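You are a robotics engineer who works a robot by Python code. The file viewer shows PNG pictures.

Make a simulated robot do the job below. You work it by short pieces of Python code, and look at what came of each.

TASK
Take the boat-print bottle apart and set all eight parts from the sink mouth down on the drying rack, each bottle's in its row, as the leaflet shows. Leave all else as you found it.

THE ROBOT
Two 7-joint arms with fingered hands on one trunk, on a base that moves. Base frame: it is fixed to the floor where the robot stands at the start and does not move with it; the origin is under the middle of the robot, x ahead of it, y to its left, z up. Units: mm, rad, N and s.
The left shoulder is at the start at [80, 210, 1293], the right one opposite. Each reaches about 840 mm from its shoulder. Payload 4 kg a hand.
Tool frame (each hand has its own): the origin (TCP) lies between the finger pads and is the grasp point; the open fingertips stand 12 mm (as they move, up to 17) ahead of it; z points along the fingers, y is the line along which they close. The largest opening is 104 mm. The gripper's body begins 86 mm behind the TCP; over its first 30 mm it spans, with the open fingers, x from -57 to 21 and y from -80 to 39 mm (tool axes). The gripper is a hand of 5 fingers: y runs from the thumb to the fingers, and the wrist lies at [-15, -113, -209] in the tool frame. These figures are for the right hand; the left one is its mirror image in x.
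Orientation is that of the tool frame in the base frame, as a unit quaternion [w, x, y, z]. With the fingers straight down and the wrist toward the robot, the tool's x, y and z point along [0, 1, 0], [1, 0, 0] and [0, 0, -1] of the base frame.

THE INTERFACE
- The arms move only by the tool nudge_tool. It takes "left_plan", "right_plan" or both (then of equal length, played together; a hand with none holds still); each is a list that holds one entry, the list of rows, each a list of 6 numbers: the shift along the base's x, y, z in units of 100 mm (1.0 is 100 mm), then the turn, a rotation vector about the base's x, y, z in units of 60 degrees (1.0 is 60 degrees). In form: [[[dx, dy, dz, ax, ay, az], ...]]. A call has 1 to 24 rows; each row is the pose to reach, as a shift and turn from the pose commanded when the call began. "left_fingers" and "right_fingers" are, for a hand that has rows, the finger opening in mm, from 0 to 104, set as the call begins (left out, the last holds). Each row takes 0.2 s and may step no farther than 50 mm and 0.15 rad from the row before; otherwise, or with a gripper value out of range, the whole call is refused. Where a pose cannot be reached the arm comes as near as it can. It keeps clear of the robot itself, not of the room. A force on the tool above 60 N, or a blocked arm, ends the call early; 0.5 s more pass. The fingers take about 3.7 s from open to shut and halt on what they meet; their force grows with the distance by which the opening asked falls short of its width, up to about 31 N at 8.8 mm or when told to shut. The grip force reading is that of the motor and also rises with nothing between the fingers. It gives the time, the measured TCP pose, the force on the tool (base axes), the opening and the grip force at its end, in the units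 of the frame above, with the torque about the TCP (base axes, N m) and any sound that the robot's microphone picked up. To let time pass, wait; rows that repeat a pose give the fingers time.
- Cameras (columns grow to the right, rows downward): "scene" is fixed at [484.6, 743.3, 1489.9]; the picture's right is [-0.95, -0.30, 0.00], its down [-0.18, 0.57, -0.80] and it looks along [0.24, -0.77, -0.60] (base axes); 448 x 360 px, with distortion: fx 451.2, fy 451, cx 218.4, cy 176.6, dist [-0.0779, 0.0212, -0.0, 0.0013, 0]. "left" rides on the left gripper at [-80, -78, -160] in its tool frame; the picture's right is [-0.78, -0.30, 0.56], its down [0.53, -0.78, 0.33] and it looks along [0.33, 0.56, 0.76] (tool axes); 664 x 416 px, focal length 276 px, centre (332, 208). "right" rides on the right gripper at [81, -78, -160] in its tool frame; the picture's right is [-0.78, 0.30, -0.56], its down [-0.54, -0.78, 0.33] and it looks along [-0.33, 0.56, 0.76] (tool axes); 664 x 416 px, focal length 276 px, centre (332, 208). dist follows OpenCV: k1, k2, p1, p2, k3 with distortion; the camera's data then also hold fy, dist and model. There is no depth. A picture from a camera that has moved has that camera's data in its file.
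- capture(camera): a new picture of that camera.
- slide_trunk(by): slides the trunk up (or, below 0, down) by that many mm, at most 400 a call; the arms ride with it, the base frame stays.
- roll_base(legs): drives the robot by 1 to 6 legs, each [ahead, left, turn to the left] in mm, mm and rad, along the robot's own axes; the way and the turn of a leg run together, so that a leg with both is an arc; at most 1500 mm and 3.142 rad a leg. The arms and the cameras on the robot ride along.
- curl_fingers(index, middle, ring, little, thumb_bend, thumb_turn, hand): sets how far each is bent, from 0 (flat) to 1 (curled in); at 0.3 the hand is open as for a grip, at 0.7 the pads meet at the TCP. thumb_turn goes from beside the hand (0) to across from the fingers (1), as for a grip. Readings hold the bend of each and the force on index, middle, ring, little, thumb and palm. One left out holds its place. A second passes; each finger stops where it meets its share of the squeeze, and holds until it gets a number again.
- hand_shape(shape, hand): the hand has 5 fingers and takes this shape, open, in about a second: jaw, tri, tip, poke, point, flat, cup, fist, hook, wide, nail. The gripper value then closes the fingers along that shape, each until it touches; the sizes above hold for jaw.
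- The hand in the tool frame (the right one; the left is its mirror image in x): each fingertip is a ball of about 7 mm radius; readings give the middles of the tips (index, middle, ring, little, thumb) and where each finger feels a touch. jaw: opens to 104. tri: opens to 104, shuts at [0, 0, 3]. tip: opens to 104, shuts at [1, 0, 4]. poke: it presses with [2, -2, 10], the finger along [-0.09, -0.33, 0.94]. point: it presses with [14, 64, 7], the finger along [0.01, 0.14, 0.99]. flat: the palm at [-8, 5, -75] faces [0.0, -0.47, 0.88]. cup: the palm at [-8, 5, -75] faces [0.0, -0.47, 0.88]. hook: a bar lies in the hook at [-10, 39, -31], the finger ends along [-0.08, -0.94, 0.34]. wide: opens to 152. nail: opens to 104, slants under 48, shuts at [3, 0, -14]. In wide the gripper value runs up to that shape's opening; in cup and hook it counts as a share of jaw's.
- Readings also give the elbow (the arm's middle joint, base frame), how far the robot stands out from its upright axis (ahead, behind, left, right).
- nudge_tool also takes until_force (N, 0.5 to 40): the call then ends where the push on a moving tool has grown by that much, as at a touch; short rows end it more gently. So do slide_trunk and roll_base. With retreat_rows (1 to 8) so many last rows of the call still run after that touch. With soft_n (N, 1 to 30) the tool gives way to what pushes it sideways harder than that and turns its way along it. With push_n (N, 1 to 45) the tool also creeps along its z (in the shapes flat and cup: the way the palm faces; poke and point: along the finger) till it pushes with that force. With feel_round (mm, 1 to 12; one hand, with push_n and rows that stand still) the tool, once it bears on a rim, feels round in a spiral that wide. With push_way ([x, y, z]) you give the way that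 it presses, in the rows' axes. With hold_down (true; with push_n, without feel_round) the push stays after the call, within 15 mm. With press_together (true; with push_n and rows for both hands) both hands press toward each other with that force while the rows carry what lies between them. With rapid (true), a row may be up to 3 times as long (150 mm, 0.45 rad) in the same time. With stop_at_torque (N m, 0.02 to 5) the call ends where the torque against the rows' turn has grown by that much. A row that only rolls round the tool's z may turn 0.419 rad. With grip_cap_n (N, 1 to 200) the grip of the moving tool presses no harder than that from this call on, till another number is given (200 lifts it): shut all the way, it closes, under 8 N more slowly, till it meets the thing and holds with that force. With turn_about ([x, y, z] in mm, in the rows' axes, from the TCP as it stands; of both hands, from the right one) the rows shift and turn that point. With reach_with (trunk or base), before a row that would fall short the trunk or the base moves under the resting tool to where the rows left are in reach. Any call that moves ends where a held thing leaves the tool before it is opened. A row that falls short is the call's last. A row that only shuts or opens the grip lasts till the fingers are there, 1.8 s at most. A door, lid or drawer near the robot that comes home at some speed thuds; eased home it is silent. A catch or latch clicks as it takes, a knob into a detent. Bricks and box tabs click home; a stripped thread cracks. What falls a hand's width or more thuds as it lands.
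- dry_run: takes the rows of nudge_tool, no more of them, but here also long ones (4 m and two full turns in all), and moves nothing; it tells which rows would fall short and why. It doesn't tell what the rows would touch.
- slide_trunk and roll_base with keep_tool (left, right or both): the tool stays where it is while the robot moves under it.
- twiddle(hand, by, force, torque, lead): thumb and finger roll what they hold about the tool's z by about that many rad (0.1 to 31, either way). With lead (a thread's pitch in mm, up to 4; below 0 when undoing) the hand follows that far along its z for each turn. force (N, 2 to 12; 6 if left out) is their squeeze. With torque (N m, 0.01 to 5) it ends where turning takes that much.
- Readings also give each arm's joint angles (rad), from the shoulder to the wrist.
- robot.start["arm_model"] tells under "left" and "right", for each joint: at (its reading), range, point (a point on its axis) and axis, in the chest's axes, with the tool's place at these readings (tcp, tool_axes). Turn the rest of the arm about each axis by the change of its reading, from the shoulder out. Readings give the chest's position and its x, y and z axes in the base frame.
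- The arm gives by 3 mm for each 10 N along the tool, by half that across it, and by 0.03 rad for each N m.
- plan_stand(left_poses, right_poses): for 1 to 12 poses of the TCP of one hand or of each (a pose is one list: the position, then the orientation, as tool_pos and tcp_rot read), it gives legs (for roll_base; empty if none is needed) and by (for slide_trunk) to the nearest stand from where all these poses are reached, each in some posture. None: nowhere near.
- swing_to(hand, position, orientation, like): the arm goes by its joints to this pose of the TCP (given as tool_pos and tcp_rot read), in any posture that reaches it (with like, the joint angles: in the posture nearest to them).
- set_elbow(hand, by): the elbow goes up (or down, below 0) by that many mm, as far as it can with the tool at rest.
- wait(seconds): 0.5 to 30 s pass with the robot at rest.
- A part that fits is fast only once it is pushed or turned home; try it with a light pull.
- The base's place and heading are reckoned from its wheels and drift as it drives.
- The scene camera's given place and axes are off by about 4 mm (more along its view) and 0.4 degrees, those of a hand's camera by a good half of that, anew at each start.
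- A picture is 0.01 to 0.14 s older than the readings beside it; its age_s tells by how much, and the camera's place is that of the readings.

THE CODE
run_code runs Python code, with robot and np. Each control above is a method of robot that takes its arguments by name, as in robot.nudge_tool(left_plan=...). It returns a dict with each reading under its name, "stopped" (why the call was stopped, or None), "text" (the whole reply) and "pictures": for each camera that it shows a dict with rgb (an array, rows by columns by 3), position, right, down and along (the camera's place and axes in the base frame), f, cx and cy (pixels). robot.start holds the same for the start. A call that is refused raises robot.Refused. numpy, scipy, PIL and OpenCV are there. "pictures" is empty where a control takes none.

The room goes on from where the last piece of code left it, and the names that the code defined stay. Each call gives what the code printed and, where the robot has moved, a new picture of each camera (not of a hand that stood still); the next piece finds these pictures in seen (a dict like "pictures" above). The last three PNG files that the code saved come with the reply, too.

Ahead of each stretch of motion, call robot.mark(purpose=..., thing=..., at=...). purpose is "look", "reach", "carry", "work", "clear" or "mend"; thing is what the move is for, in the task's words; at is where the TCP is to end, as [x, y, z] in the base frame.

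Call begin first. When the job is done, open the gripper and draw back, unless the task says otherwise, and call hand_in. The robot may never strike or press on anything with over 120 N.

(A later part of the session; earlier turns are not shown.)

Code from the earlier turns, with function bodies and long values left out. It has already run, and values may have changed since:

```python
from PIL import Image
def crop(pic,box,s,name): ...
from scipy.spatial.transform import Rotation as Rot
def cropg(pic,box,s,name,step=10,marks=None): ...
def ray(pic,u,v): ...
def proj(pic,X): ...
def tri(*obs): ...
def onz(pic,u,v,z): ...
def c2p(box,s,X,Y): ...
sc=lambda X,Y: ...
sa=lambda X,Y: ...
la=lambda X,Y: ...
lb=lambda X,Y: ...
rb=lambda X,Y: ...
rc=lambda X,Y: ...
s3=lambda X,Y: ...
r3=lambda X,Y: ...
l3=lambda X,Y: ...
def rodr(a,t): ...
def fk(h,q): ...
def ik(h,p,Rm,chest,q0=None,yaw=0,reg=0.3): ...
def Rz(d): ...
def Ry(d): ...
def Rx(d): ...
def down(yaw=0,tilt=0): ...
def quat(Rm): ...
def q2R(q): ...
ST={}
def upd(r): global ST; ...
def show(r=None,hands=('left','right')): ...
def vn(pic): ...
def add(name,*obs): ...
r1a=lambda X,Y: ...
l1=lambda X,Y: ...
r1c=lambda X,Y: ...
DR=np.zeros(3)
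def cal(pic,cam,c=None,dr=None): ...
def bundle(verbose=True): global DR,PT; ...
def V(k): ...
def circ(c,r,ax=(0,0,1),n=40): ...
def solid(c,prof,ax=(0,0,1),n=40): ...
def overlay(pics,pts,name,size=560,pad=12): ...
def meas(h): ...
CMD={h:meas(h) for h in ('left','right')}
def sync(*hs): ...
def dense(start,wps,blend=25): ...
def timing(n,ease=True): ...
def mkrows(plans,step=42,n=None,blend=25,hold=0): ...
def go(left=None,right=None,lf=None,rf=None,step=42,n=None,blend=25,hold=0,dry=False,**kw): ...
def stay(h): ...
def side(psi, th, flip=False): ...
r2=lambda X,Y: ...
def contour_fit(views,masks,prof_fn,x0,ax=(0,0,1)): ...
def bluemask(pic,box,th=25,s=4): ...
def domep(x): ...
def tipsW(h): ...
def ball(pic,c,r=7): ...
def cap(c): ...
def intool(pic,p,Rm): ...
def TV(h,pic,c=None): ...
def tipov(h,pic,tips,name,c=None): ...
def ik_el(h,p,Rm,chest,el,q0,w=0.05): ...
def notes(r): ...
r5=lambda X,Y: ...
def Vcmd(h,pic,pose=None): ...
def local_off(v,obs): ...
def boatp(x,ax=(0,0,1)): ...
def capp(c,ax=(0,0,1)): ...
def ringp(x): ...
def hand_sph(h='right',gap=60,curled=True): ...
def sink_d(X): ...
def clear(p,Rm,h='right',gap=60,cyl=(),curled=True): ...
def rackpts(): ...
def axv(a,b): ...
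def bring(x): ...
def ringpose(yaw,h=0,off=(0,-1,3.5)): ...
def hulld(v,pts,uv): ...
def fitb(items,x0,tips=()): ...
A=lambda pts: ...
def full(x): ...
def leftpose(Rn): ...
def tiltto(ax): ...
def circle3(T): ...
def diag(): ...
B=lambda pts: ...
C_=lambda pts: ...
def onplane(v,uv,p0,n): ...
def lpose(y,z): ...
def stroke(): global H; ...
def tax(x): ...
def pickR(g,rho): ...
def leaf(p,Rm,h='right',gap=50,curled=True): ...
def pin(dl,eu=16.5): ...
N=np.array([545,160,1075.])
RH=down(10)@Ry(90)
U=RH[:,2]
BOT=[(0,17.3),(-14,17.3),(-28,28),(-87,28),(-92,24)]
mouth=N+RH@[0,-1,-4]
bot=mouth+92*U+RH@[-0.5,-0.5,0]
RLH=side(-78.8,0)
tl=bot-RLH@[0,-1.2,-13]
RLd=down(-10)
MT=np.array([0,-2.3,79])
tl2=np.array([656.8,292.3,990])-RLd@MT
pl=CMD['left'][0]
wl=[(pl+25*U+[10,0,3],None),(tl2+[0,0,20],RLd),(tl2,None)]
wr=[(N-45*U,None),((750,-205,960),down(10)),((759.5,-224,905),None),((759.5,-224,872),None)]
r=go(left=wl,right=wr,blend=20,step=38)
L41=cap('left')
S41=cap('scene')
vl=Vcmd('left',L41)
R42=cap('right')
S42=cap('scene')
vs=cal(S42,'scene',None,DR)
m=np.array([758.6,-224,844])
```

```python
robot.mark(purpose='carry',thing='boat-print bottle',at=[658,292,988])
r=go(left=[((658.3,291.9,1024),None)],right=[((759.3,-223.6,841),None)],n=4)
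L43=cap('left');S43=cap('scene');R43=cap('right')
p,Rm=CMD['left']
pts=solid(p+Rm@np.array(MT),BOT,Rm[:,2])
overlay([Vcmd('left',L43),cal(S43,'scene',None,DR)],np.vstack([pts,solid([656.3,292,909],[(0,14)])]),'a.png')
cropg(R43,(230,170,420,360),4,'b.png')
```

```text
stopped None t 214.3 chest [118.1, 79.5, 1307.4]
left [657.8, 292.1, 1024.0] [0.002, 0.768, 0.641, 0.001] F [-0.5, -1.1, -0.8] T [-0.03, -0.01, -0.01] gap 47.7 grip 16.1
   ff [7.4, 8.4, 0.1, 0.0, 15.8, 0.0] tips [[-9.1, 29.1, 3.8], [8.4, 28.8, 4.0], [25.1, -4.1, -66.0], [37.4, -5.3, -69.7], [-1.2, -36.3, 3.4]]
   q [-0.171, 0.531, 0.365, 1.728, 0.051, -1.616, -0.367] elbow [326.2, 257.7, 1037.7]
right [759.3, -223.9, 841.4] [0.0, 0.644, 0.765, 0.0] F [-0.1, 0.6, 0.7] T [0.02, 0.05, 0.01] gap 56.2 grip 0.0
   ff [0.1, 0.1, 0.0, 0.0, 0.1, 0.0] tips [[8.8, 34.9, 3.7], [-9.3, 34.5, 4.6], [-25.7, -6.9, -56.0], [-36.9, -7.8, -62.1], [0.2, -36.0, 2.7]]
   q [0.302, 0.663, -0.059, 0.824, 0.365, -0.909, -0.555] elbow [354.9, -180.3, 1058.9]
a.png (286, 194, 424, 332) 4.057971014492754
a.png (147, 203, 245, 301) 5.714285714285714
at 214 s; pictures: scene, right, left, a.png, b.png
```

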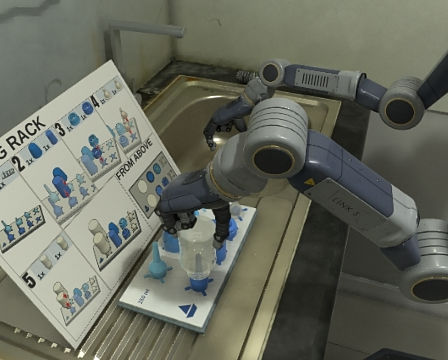

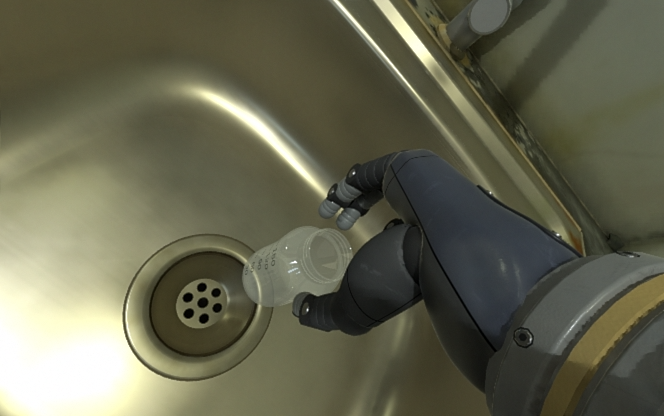

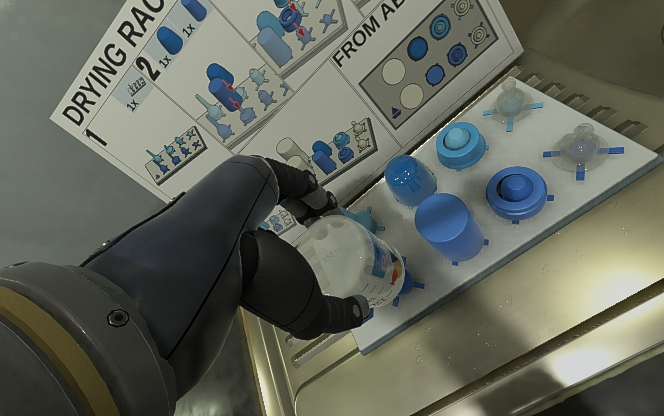

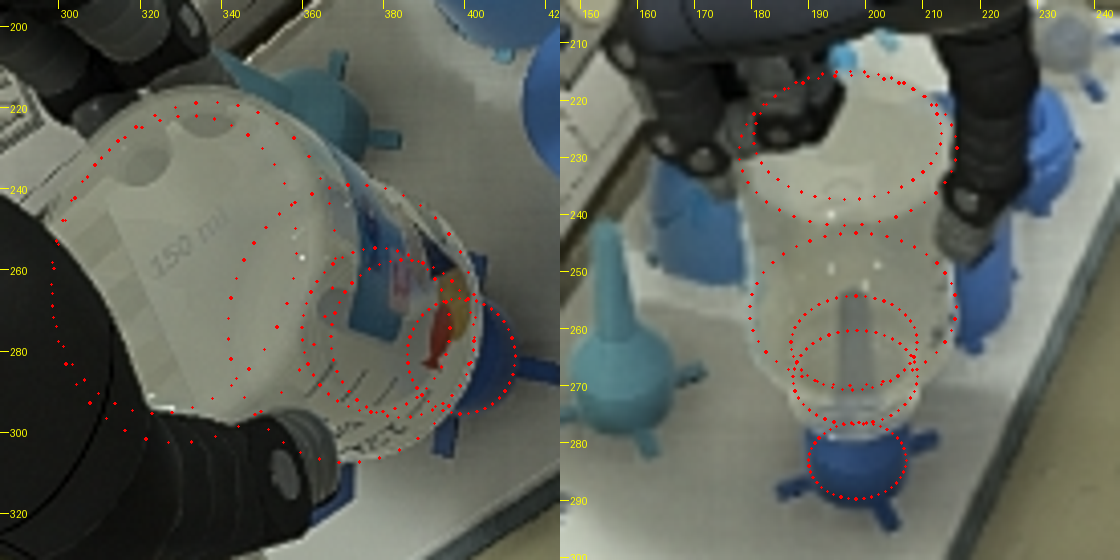

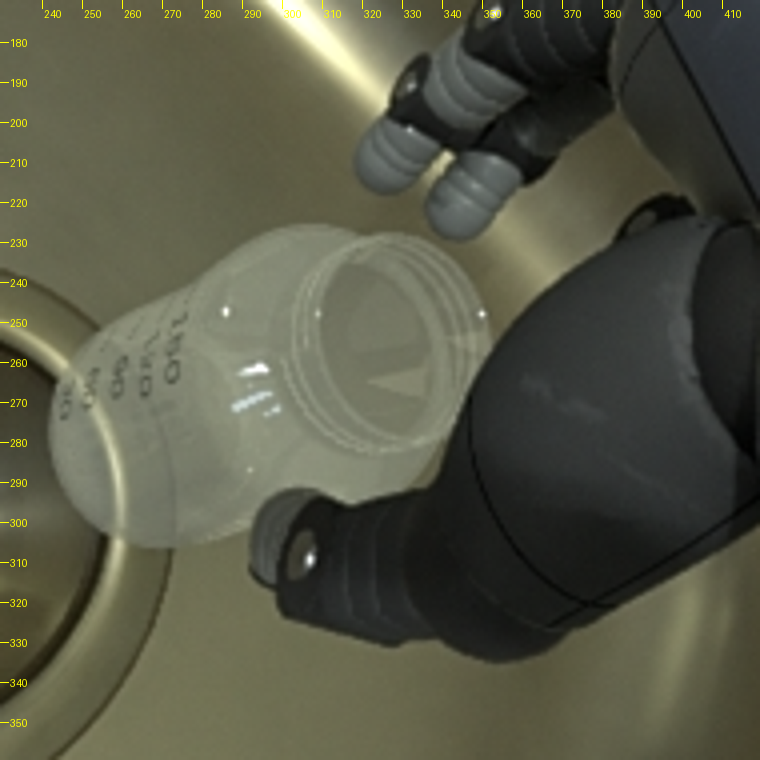

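```python
v42=Vcmd('right',R42,(np.array([759.5,-224,872.]),down(10)));v43=Vcmd('right',R43)
print(tri((v42,306.3,263),(v43,327.5,254)))
print(tri((cal(R42,'right'),306.3,263),(cal(R43,'right'),327.5,254)))
m=np.array([759,-224,844.5])
p,Rm=CMD['right'];tp=np.array(ST['right_fingertips'])[[0,1,4]]@Rm.T+p
overlay([v42,v43],np.vstack([solid(m,[(0,17.5),(-14,17.5),(-28,27),(-100,27)]),tp]),'b.png',size=700)
```

```text
(array([ 762.4, -226.8,  837.6]), [0.5, 0.5])
(array([ 767.2, -230.7,  827.7]), [1.1, 1.1])
b.png (220, 206, 336, 322) 6.0344827586206895
b.png (231, 193, 359, 321) 5.46875
at 214 s; pictures: b.png
```

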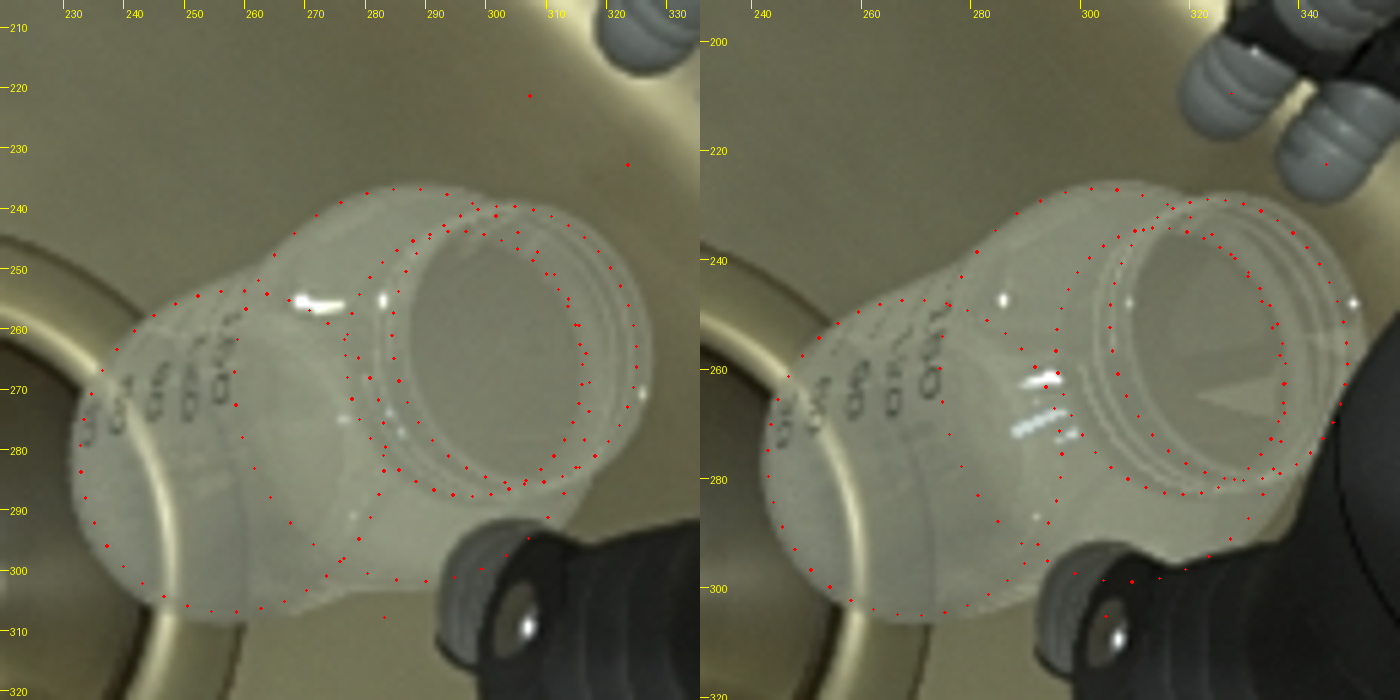

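```python
overlay([cal(S43,'scene',None,DR)],np.vstack([solid(m,[(0,17.5),(-100,27)],n=16),tp]),'c.png',size=700)
robot.mark(purpose='carry',thing='boat-print bottle',at=[658,292,988])
r=go(left=[((658.3,291.9,984),None)],n=8,until_force=3.5)
notes(r)
L44=cap('left');S44=cap('scene')
p,Rm=CMD['left']
pts=solid(p+Rm@np.array(MT),BOT,Rm[:,2],n=16)
overlay([Vcmd('left',L44),cal(S44,'scene',None,DR)],pts,'a.png',size=700)
```

```text
c.png (195, 129, 257, 191) 11.290322580645162
stopped stopped in row 8 (left hand): the force on the tool changed by as much as was asked; the commanded pose now lies on the row's line, as far along as the tool got t 216.6 chest [118.3, 79.4, 1307.3]
left [656.8, 291.1, 992.3] [0.002, 0.768, 0.641, 0.001] F [0.0, -0.2, 0.2] T [-0.01, -0.02, 0.01] gap 47.6 grip 16.5
   ff [8.0, 8.3, 0.0, 0.0, 16.0, 0.0] tips [[-9.1, 29.1, 3.8], [8.4, 28.8, 4.0], [25.1, -4.1, -66.0], [37.4, -5.3, -69.7], [0.0, -35.5, 3.1]]
   q [-0.176, 0.459, 0.37, 1.696, 0.073, -1.517, -0.368] elbow [308.6, 263.0, 1029.2]
["stopped in row 8 (left hand): the force on the tool changed by as much as was asked; the commanded pose now lies on the row's line, as far along as the tool got"]
a.png (286, 198, 414, 326) 5.46875
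a.png (157, 218, 239, 300) 8.536585365853659
at 217 s; pictures: scene, left, c.png, a.png
```

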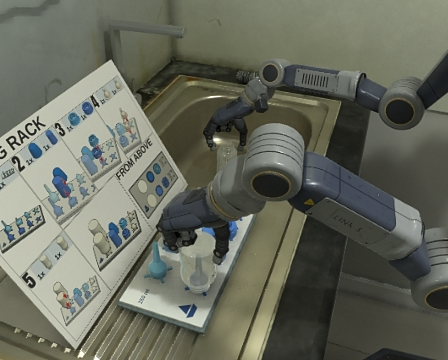

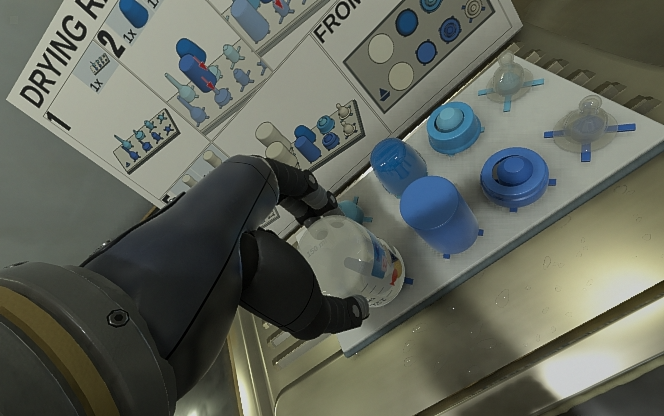

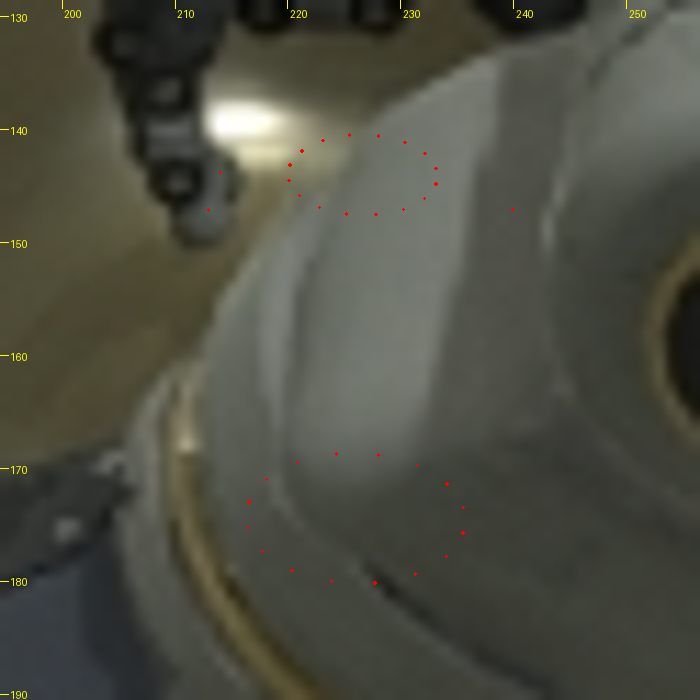

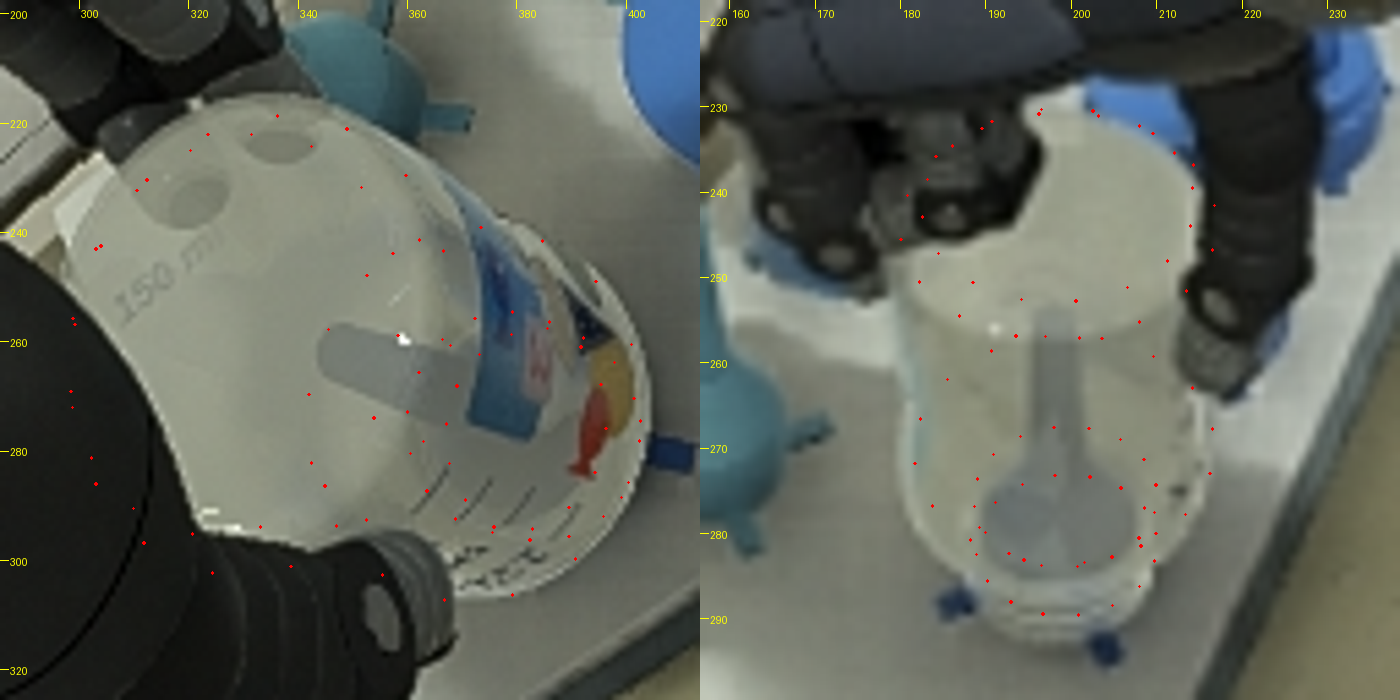

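```python
vs=cal(S44,'scene',None,DR)
overlay([vs],np.vstack([solid(m,[(0,17.5),(-100,27)],n=16),tp]),'c.png',size=700)
overlay([vs],solid([656.3,292,909],[(0,17.5)],n=20),'a.png',size=700,pad=20)
print(N if 'N' in globals() else None)
for k in ['RH','RLH','U','N','RLd','MT']:
    print(k,globals().get(k))
```

```text
c.png (195, 129, 257, 191) 11.290322580645162
a.png (168, 253, 228, 313) 11.666666666666666
[ 545.  160. 1075.]
RH [[-0.     0.985 -0.174]
 [ 0.     0.174  0.985]
 [ 1.     0.    -0.   ]]
RLH [[ 0.     0.981  0.194]
 [ 0.     0.194 -0.981]
 [-1.     0.     0.   ]]
U [-0.174  0.985 -0.   ]
N [ 545.  160. 1075.]
RLd [[ 0.174  0.985  0.   ]
 [ 0.985 -0.174  0.   ]
 [ 0.     0.    -1.   ]]
MT [ 0.  -2.3 79. ]
at 217 s; pictures: c.png, a.png
```

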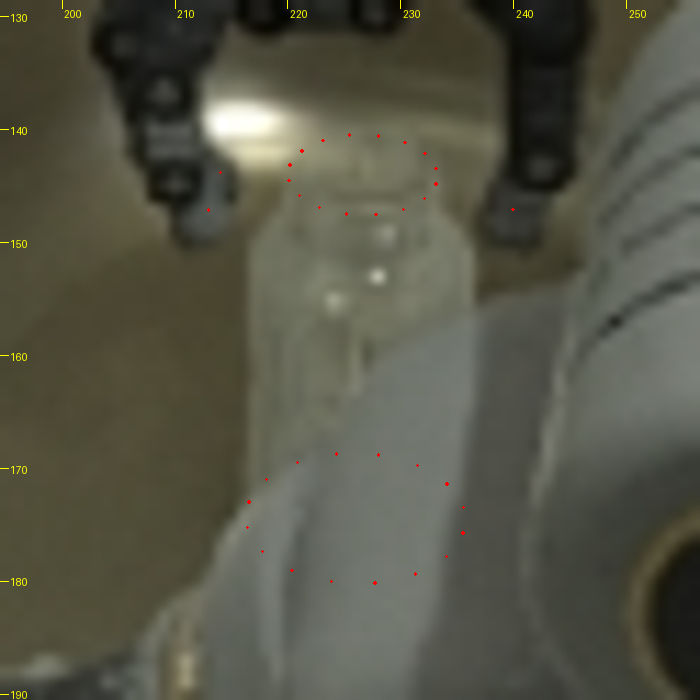

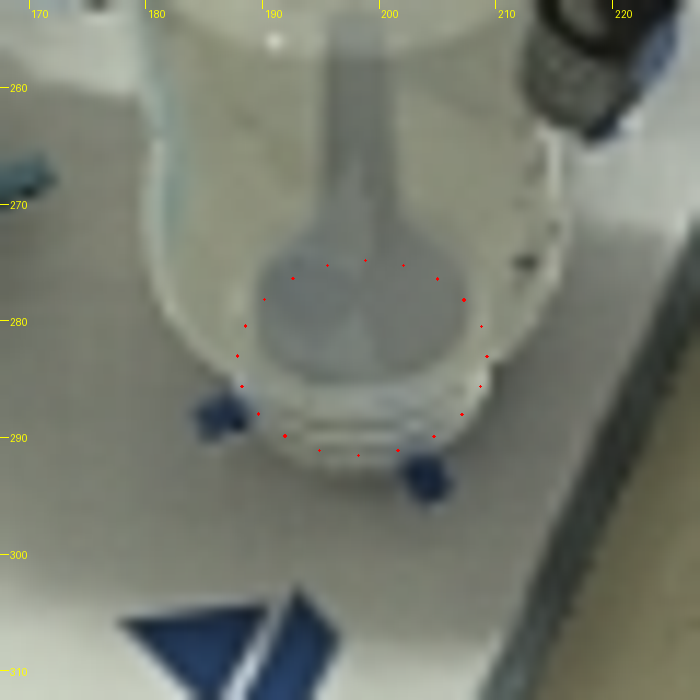

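```python
robot.mark(purpose='reach',thing='plain bottle',at=[759,-224,841])
r=go(left=stay('left'),right=stay('right'),n=4,lf=70,rf=0,grip_cap_n=16)
notes(r);print(ST['right_touch'],ST['left_touch'])
R45=cap('right');S45=cap('scene');L45=cap('left')
vs=cal(S45,'scene',None,DR)
overlay([Vcmd('right',R45),vs],solid(m,[(0,17.5),(-100,27)],n=16),'c.png',size=700)
overlay([Vcmd('left',L45),vs],solid([656.3,292,909],[(0,17.5),(92,28)],n=20),'a.png',size=700,pad=20)
```

```text
stopped None t 219.7 chest [117.8, 79.5, 1307.4]
left [656.5, 291.2, 992.4] [0.002, 0.768, 0.641, 0.001] F [-0.5, -0.3, -1.2] T [0.04, -0.01, 0.03] gap 70.8 grip 0.1
   ff [0.0, 0.0, 0.0, 0.0, 0.1, 0.0] tips [[-8.2, 42.3, 4.0], [9.0, 41.9, 3.4], [25.1, -7.3, -54.9], [36.5, -7.3, -61.5], [0.3, -43.6, 3.4]]
   q [-0.176, 0.459, 0.37, 1.696, 0.073, -1.515, -0.37] elbow [308.6, 263.0, 1029.2]
right [757.7, -222.8, 842.8] [0.001, 0.643, 0.765, 0.001] F [-0.1, -0.5, 2.7] T [-0.04, -0.09, -0.01] gap 26.3 grip 16.0
   ff [6.4, 9.3, 0.0, 0.1, 14.4, 0.1] tips [[9.7, 17.6, 3.9], [-8.3, 20.0, 4.4], [-24.5, -3.7, -65.4], [-37.3, -6.0, -71.1], [-0.1, -25.3, 3.4]]
   q [0.302, 0.661, -0.059, 0.827, 0.363, -0.908, -0.555] elbow [354.3, -181.9, 1057.5]
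[]
[[7.4, 12.8, 4.8], [-5.3, 16.7, 8.8], None, None, [-0.4, -19.6, 3.1]] [[-8.2, 24.9, 4.4], [7.3, 24.5, 3.9], None, None, [-0.1, -31.2, 3.5]]
c.png (232, 203, 360, 331) 5.46875
c.png (194, 129, 256, 191) 11.290322580645162
a.png (276, 185, 422, 331) 4.794520547945205
a.png (147, 210, 247, 310) 7.0
at 220 s; pictures: scene, right, left, c.png, a.png
```

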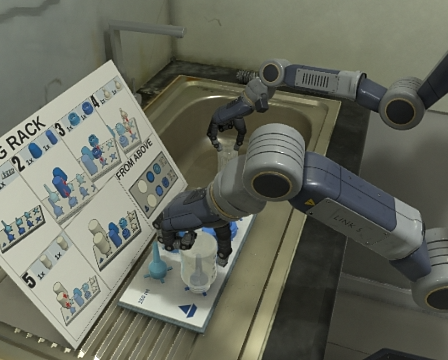

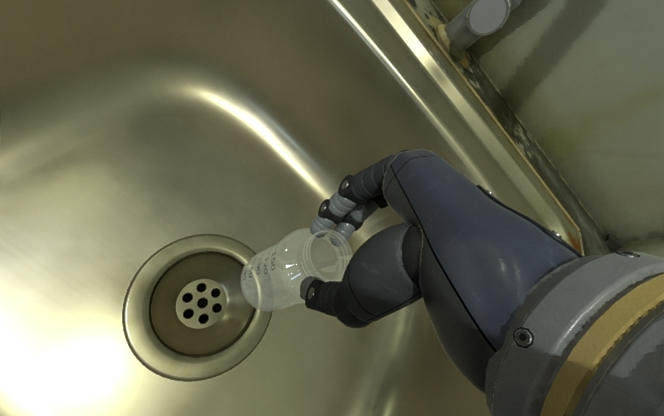

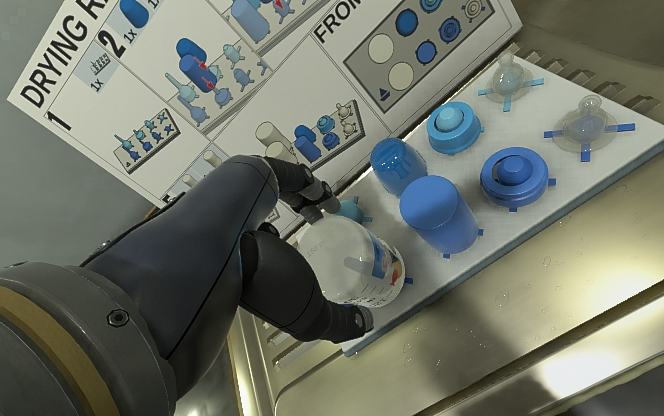

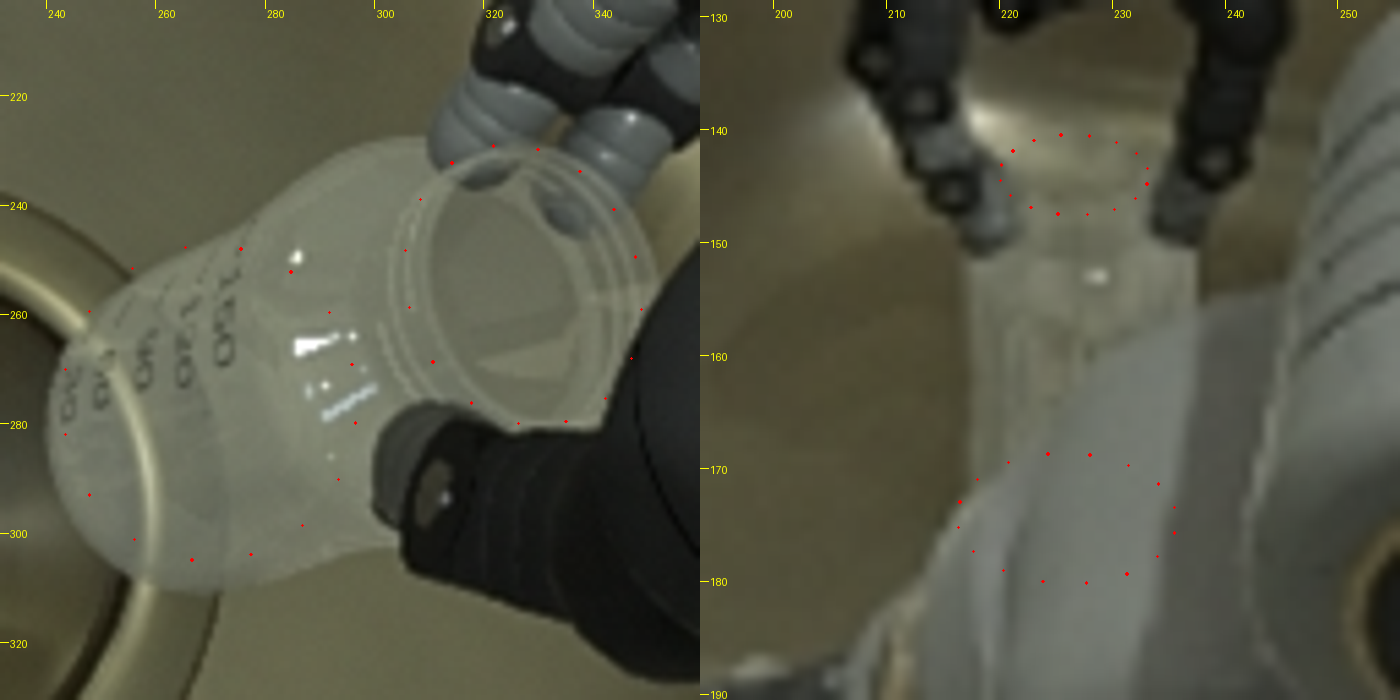

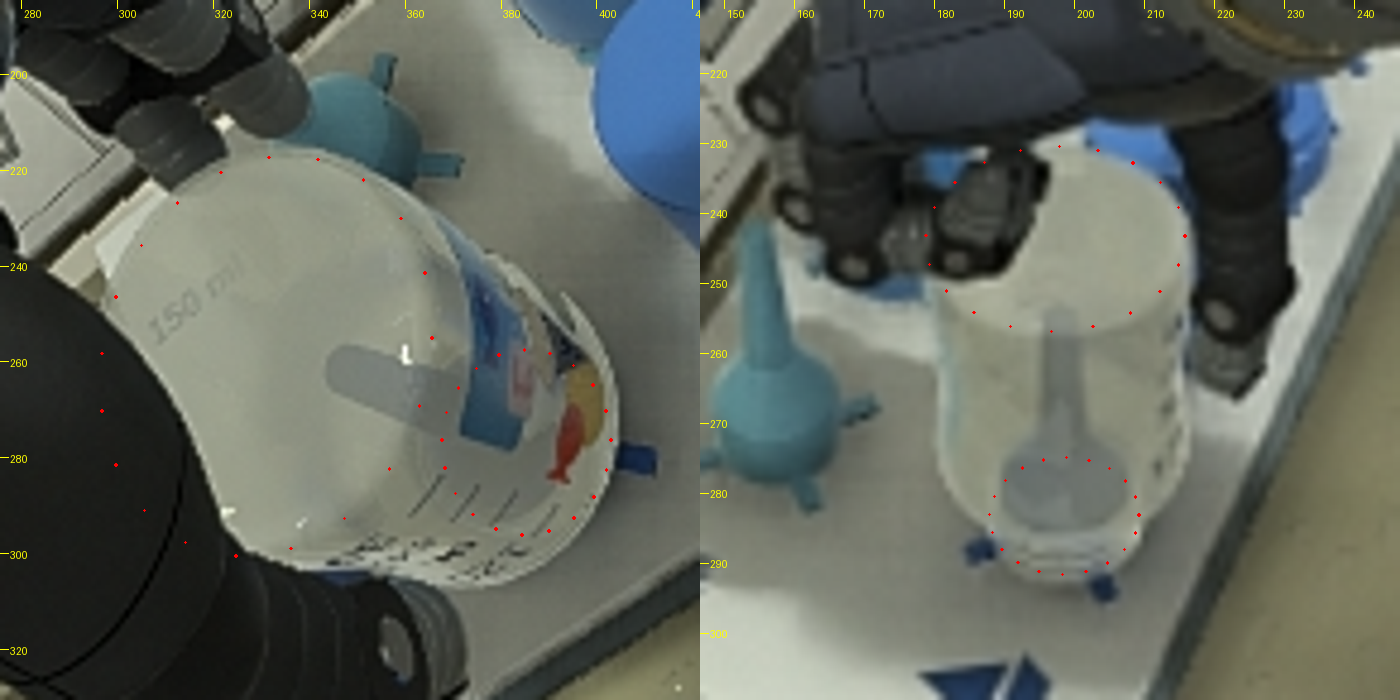

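```python
RLp=side(-80,0)
pl=CMD['left'][0]
WL=[(pl+[0,0,50],None),((600,310,1085),slerp(CMD['left'][1],RLp,0.4) if 'slerp' in globals() else None),(N+142*U,RLp)]
from scipy.spatial.transform import Slerp
def sl(A,B,t): return Slerp([0,1],Rot.from_matrix([A,B]))([t]).as_matrix()[0]
WL=[(pl+[0,0,50],None),((600,310,1085),sl(CMD['left'][1],RLp,0.4)),(N+142*U,RLp)]
WR=[((757,-222,930),None),((735,-195,1030),sl(down(10),RH,0.1)),((600,30,1078),sl(down(10),RH,0.85)),(N-50*U,RH),(N,RH)]
go(left=WL,right=WR,dry=True,n=20)
rows,poses=mkrows({'left':WL,'right':WR},42,20,25,0)
PB=[(-3,18),(11,18),(25,28),(60,28),(101,28)]
for (a,A),(b,B) in zip(poses['left'],poses['right']):
    s=hand_sph('left',80,True);X=s[:,:3]@A.T+a
    Y=solid(b,PB,B[:,2],n=16)
    d=(np.linalg.norm(X[:,None]-Y[None],axis=2)-s[:,3:4]).min()
    print(a.round(),b.round(),'L-bottle %.0f'%d,'bottle-sink %.0f'%sink_d(Y).min(),'minz %.0f'%Y[:,2].min(),clear(a,A,'left',75,[('boat',np.array([656.3,292]),29,1003)]),leaf(a,A,'left',75),leaf(b,B,'right',30))
```

```text
every row is in reach
left fingertips at the last pose, as now bent (base frame): [[563.0, 304.0, 1084.0], [563.0, 304.0, 1066.0], [504.0, 353.0, 1050.0], [502.0, 360.0, 1039.0], [479.0, 290.0, 1075.0]]
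right fingertips at the last pose, as now bent (base frame): [[560.0, 167.0, 1085.0], [563.0, 167.0, 1067.0], [551.0, 94.0, 1050.0], [550.0, 89.0, 1038.0], [519.0, 159.0, 1075.0]]
left 0 [ 657.  291. 1008.] 0.0 [-0.18  0.49  0.36  1.7   0.06 -1.55 -0.36] el [ 317.  261. 1035.] wr [ 547.  327. 1217.]
left 3 [ 641.  296. 1054.] 0.0 [-0.13  0.57  0.45  1.78  0.19 -1.74 -0.33] el [ 339.  262. 1045.] wr [ 530.  365. 1254.]
left 6 [ 616.  305. 1073.] 0.0 [-0.08  0.56  0.62  1.82  0.42 -1.85 -0.26] el [ 339.  267. 1045.] wr [ 500.  420. 1247.]
left 9 [ 591.  309. 1084.] 0.0 [-0.06  0.51  0.79  1.82  0.66 -1.91 -0.16] el [ 329.  267. 1040.] wr [ 470.  462. 1221.]
left 12 [ 568.  306. 1081.] 0.0 [-0.11  0.4   0.97  1.81  0.91 -1.89 -0.06] el [ 298.  261. 1027.] wr [ 438.  484. 1172.]
left 15 [ 545.  303. 1078.] 0.0 [-0.22  0.22  1.13  1.77  1.21 -1.79  0.05] el [ 248.  259. 1013.] wr [ 406.  493. 1117.]
left 18 [ 523.  300. 1075.] 0.0 [-0.32 -0.05  1.11  1.72  1.59 -1.54  0.1 ] el [ 166.  280. 1008.] wr [ 376.  488. 1066.]
left 19 [ 520.  300. 1075.] 0.0 [-0.32 -0.09  1.08  1.71  1.64 -1.51  0.1 ] el [ 155.  284. 1010.] wr [ 372.  486. 1060.]
right 0 [ 759. -223.  861.] 0.0 [ 0.3   0.67 -0.06  0.86  0.35 -0.96 -0.53] el [ 359. -183. 1061.] wr [ 650. -258. 1070.]
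right 3 [ 747. -210.  976.] 0.0 [ 0.31  0.73 -0.05  1.16  0.36 -1.32 -0.4 ] el [ 371. -187. 1071.] wr [ 640. -259. 1183.]
right 6 [ 714. -160. 1037.] 0.0 [ 0.28  0.73  0.04  1.32  0.52 -1.57 -0.24] el [ 374. -181. 1072.] wr [ 617. -262. 1230.]
right 9 [ 674.  -93. 1052.] 0.0 [ 0.21  0.61  0.15  1.44  0.75 -1.63 -0.07] el [ 347. -159. 1050.] wr [ 587. -255. 1203.]
right 12 [ 633.  -25. 1066.] 0.0 [ 0.1   0.42  0.23  1.54  1.01 -1.56  0.09] el [ 301. -136. 1027.] wr [ 554. -231. 1158.]
right 15 [ 589.   49. 1077.] 0.0 [-0.06  0.19  0.24  1.63  1.31 -1.32  0.18] el [ 232. -124. 1009.] wr [ 514. -176. 1100.]
right 18 [ 547.  146. 1075.] 0.0 [-0.26  0.02  0.08  1.66  1.49 -0.92  0.14] el [ 181. -133. 1007.] wr [ 472.  -79. 1060.]
right 19 [ 545.  160. 1075.] 0.0 [-0.28  0.02  0.05  1.66  1.48 -0.87  0.14] el [ 181. -133. 1007.] wr [ 470.  -66. 1060.]
[ 657.  291. 1008.] [ 759. -223.  861.] L-bottle 493 bottle-sink 120 minz 760 sink 95 [ -0. -44.   3.] | boat 5 115.0 -50.0
[ 655.  292. 1035.] [ 758. -223.  900.] L-bottle 488 bottle-sink 132 minz 799 sink 122 [ -0. -44.   3.] | boat 23 130.0 -29.0
[ 649.  294. 1048.] [ 755. -219.  938.] L-bottle 480 bottle-sink 137 minz 837 sink 134 [ -0. -44.   3.] | boat 33 141.0 -8.0
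[ 641.  296. 1054.] [ 747. -210.  976.] L-bottle 466 bottle-sink 143 minz 873 sink 140 [ -0. -44.   3.] | boat 38 152.0 17.0
[ 633.  299. 1061.] [ 739. -200. 1012.] L-bottle 452 bottle-sink 152 minz 909 sink 146 [ -0. -44.   3.] | boat 44 162.0 42.0
[ 624.  302. 1067.] [ 728. -183. 1032.] L-bottle 433 bottle-sink 153 minz 928 sink 152 [ -0. -44.   3.] | boat 50 173.0 61.0
[ 616.  305. 1073.] [ 714. -160. 1037.] L-bottle 405 bottle-sink 140 minz 933 sink 158 [ -0. -44.   3.] | boat 56 183.0 74.0
[ 607.  308. 1079.] [ 701. -138. 1042.] L-bottle 376 bottle-sink 115 minz 939 sink 164 [ -0. -44.   3.] | boat 62 193.0 87.0
[ 599.  309. 1084.] [ 687. -115. 1047.] L-bottle 346 bottle-sink 96 minz 947 sink 168 [ -0. -44.   3.] | boat 66 203.0 100.0
[ 591.  309. 1084.] [ 674.  -93. 1052.] L-bottle 314 bottle-sink 83 minz 956 sink 168 [ -0. -44.   3.] | boat 66 209.0 113.0
[ 584.  308. 1083.] [ 660.  -70. 1057.] L-bottle 282 bottle-sink 74 minz 967 sink 168 [ -0. -44.   3.] | boat 65 216.0 126.0
[ 576.  307. 1082.] [ 647.  -48. 1061.] L-bottle 251 bottle-sink 79 minz 979 sink 166 [ 46.  15. -48.] | boat 65 222.0 138.0
[ 568.  306. 1081.] [ 633.  -25. 1066.] L-bottle 222 bottle-sink 91 minz 991 sink 159 [ 46.  15. -48.] | boat 65 228.0 148.0
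[ 560.  305. 1080.] [ 620.   -3. 1071.] L-bottle 194 bottle-sink 105 minz 1005 sink 152 [ 46.  15. -48.] | boat 65 234.0 157.0
[ 552.  304. 1079.] [ 606.   20. 1076.] L-bottle 169 bottle-sink 120 minz 1020 sink 145 [ 46.  15. -48.] | boat 67 240.0 167.0
[ 545.  303. 1078.] [ 589.   49. 1077.] L-bottle 140 bottle-sink 132 minz 1032 sink 138 [ 46.  15. -48.] | boat 69 246.0 179.0
[ 537.  302. 1077.] [ 570.   83. 1076.] L-bottle 107 bottle-sink 140 minz 1040 sink 132 [ 46.  15. -48.] | boat 72 251.0 193.0
[ 529.  301. 1076.] [ 554.  118. 1075.] L-bottle 72 bottle-sink 148 minz 1048 sink 125 [ 38.  22. -85.] | boat 76 256.0 205.0
[ 523.  300. 1075.] [ 547.  146. 1075.] L-bottle 45 bottle-sink 147 minz 1047 sink 116 [  15. -113. -209.] | boat 79 260.0 212.0
[ 520.  300. 1075.] [ 545.  160. 1075.] L-bottle 33 bottle-sink 147 minz 1047 sink 110 [  15. -113. -209.] | boat 80 262.0 214.0
at 220 s; pictures: scene
```

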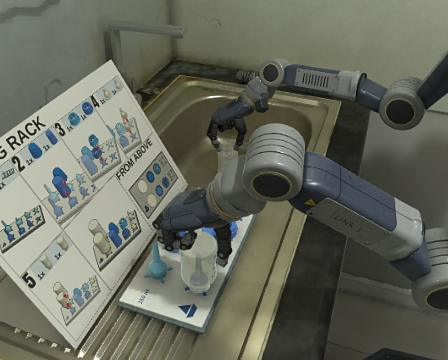

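```python
robot.mark(purpose='carry',thing='plain bottle',at=N.tolist())
r=go(left=WL,right=WR,n=20,lf=78)
notes(r);print(ST['right_touch'])
R46=cap('right');S46=cap('scene');L46=cap('left')
vs=cal(S46,'scene',None,DR)
p,Rm=CMD['right']
overlay([Vcmd('right',R46),vs,Vcmd('left',L46)],solid(p+Rm@[0,-2,0],PB,Rm[:,2],n=24),'c.png',size=600)
```

```text
stopped None t 224.8 chest [115.9, 80.5, 1305.9]
left [521.0, 299.2, 1073.8] [0.543, 0.455, 0.541, -0.454] F [-0.2, 0.5, 0.3] T [-0.03, -0.04, -0.01] gap 78.8 grip 0.1
   ff [0.0, 0.0, 0.0, 0.0, 0.0, 0.0] tips [[-9.2, 46.2, 4.1], [8.9, 45.4, 4.0], [25.1, -7.3, -54.9], [36.5, -7.3, -61.5], [0.0, -46.8, 3.1]]
   q [-0.257, -0.086, 1.025, 1.721, 1.642, -1.508, 0.105] elbow [156.8, 280.7, 1009.0]
right [541.6, 159.8, 1075.5] [0.543, -0.455, -0.541, -0.454] F [0.2, 0.9, -0.5] T [-0.03, 0.0, 0.01] gap 25.6 grip 16.3
   ff [7.3, 9.1, 0.1, 0.0, 14.4, 0.0] tips [[9.4, 17.6, 3.9], [-8.0, 18.6, 4.2], [-24.5, -3.7, -65.4], [-37.3, -6.0, -71.1], [-0.1, -25.3, 3.4]]
   q [-0.325, 0.01, 0.094, 1.674, 1.475, -0.874, 0.148] elbow [175.9, -133.2, 1007.6]
[]
[[6.3, 13.2, 4.6], [-5.1, 15.0, 6.8], None, None, [0.0, -20.5, 2.2]]
c.png (227, 201, 359, 333) 4.545454545454546
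c.png (247, 146, 337, 236) 6.666666666666667
c.png (324, 216, 438, 330) 5.2631578947368425
at 225 s; pictures: scene, right, left, c.png
```

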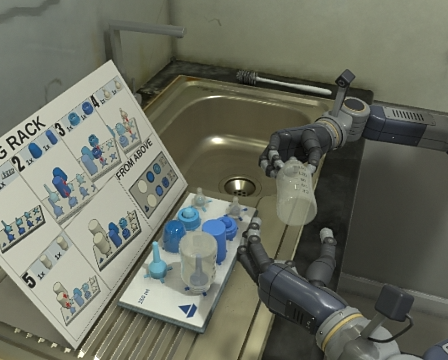

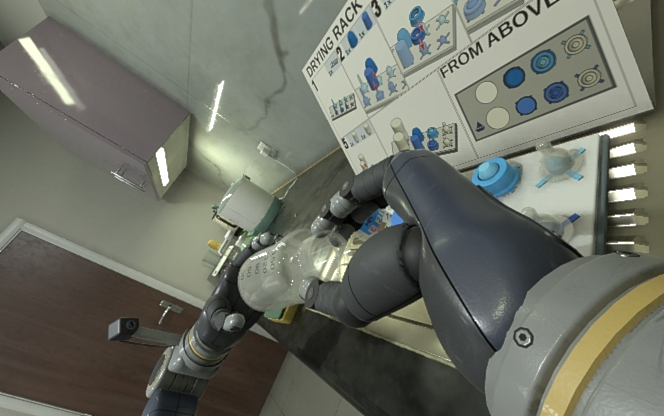

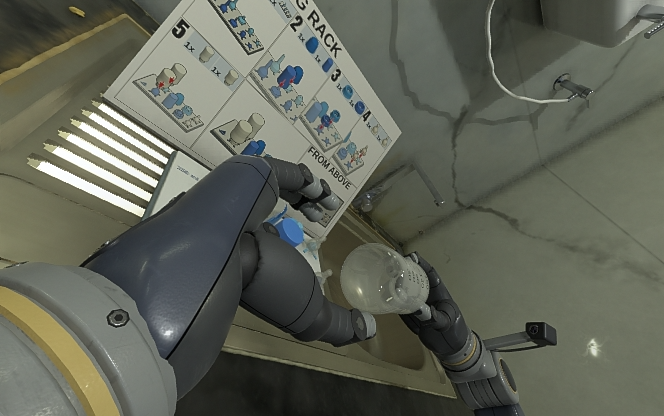

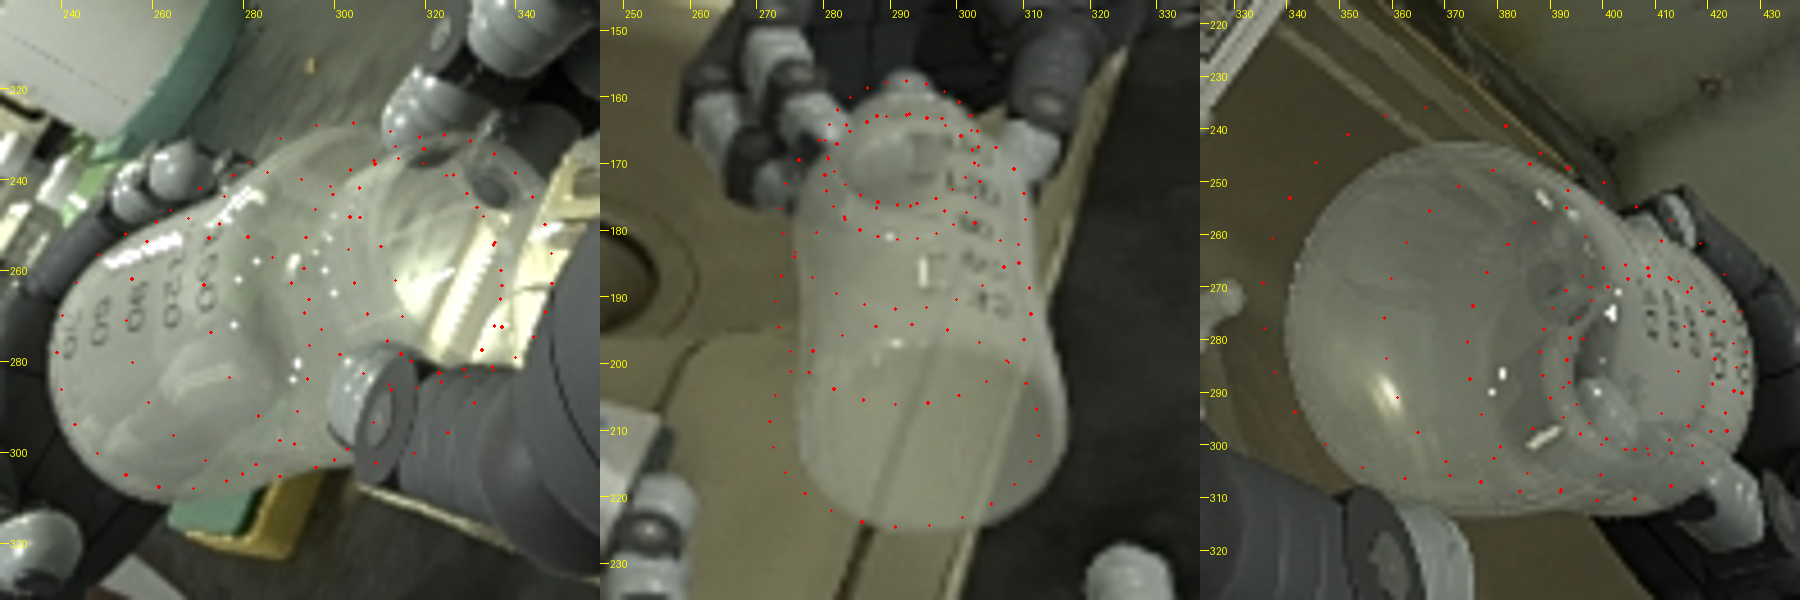

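```python
views=[Vcmd('right',R46),vs,Vcmd('left',L46)]
print(tri((vs,296.4,211),(views[2],371.5,277.5)))
mo=p+Rm@[0,-3.5,-3]; bo=p+Rm@[0.5,-7.5,101]
ax=(bo-mo)/np.linalg.norm(bo-mo);print(mo,bo,ax,np.degrees(np.arctan2(-ax[1],-ax[0])))
PB2=[(0,18),(14,18),(28,27),(99,27),(104,23)]
overlay(views,solid(mo,PB2,ax,n=32),'c.png',size=600)
```

```text
(array([ 518. ,  259.7, 1077.1]), [2.1, 2.1])
[ 542.074  156.438 1075.   ] [ 520.075  258.163 1075.5  ] [-0.211  0.977  0.005] -77.7974018382342
c.png (227, 205, 359, 337) 4.545454545454546
c.png (251, 145, 339, 233) 6.818181818181818
c.png (329, 222, 439, 332) 5.454545454545454
at 225 s; pictures: c.png
```

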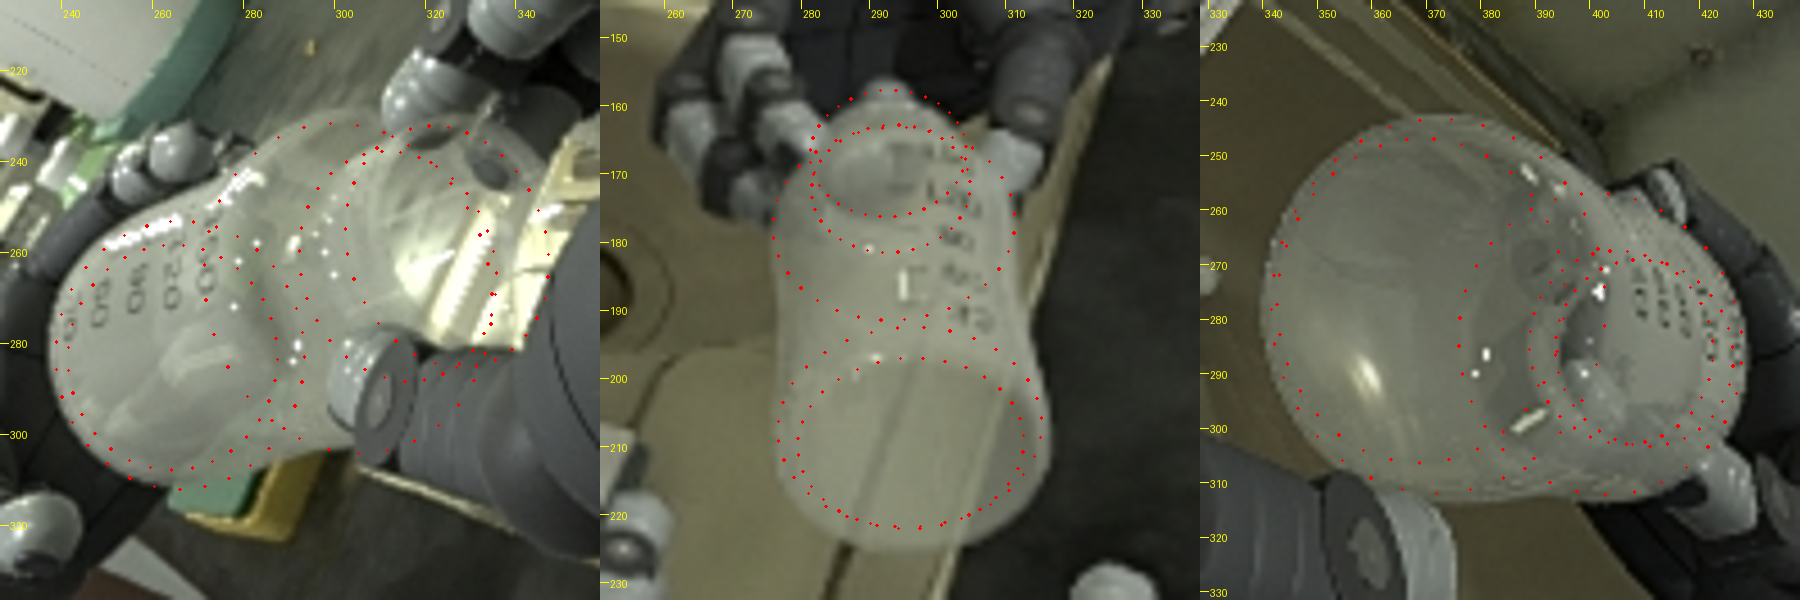

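```python
bo=np.array([519.4,259.7,1075.5]);RLH2=side(-77.7,0)
g=bo-RLH2@[0,-1.8,-10.5];print(g)
robot.mark(purpose='reach',thing='plain bottle',at=g.round().tolist())
r=go(left=[(g,RLH2)],n=4,lf=72)
L47=cap('left');S47=cap('scene');R47=cap('right')
a,A=CMD['left'];tp=np.array(ST['left_fingertips'])[[0,1,4]]@A.T+a
PB2=[(0,18),(28,28),(98,28),(106,23)]
overlay([Vcmd('right',R47),cal(S47,'scene',None,DR),Vcmd('left',L47)],np.vstack([solid(mo,PB2,bo-mo,n=24),tp]),'c.png',size=600)
```

```text
[ 523.396  249.824 1075.5  ]
stopped None t 226.2 chest [115.8, 80.5, 1305.9]
left [522.9, 250.7, 1075.1] [0.55, 0.444, 0.55, -0.445] F [0.6, -0.2, 0.1] T [-0.02, -0.04, 0.01] gap 73.8 grip 0.1
   ff [0.0, 0.1, 0.0, 0.0, 0.0, 0.1] tips [[-8.8, 43.2, 4.1], [8.9, 43.1, 4.0], [25.1, -7.3, -54.9], [36.8, -8.1, -62.5], [-0.4, -44.1, 3.2]]
   q [-0.278, -0.279, 0.764, 1.84, 1.737, -1.169, 0.068] elbow [98.1, 304.5, 1021.8]
c.png (226, 212, 358, 344) 4.545454545454546
c.png (250, 146, 338, 234) 6.818181818181818
c.png (285, 193, 425, 333) 4.285714285714286
at 226 s; pictures: scene, left, c.png
```

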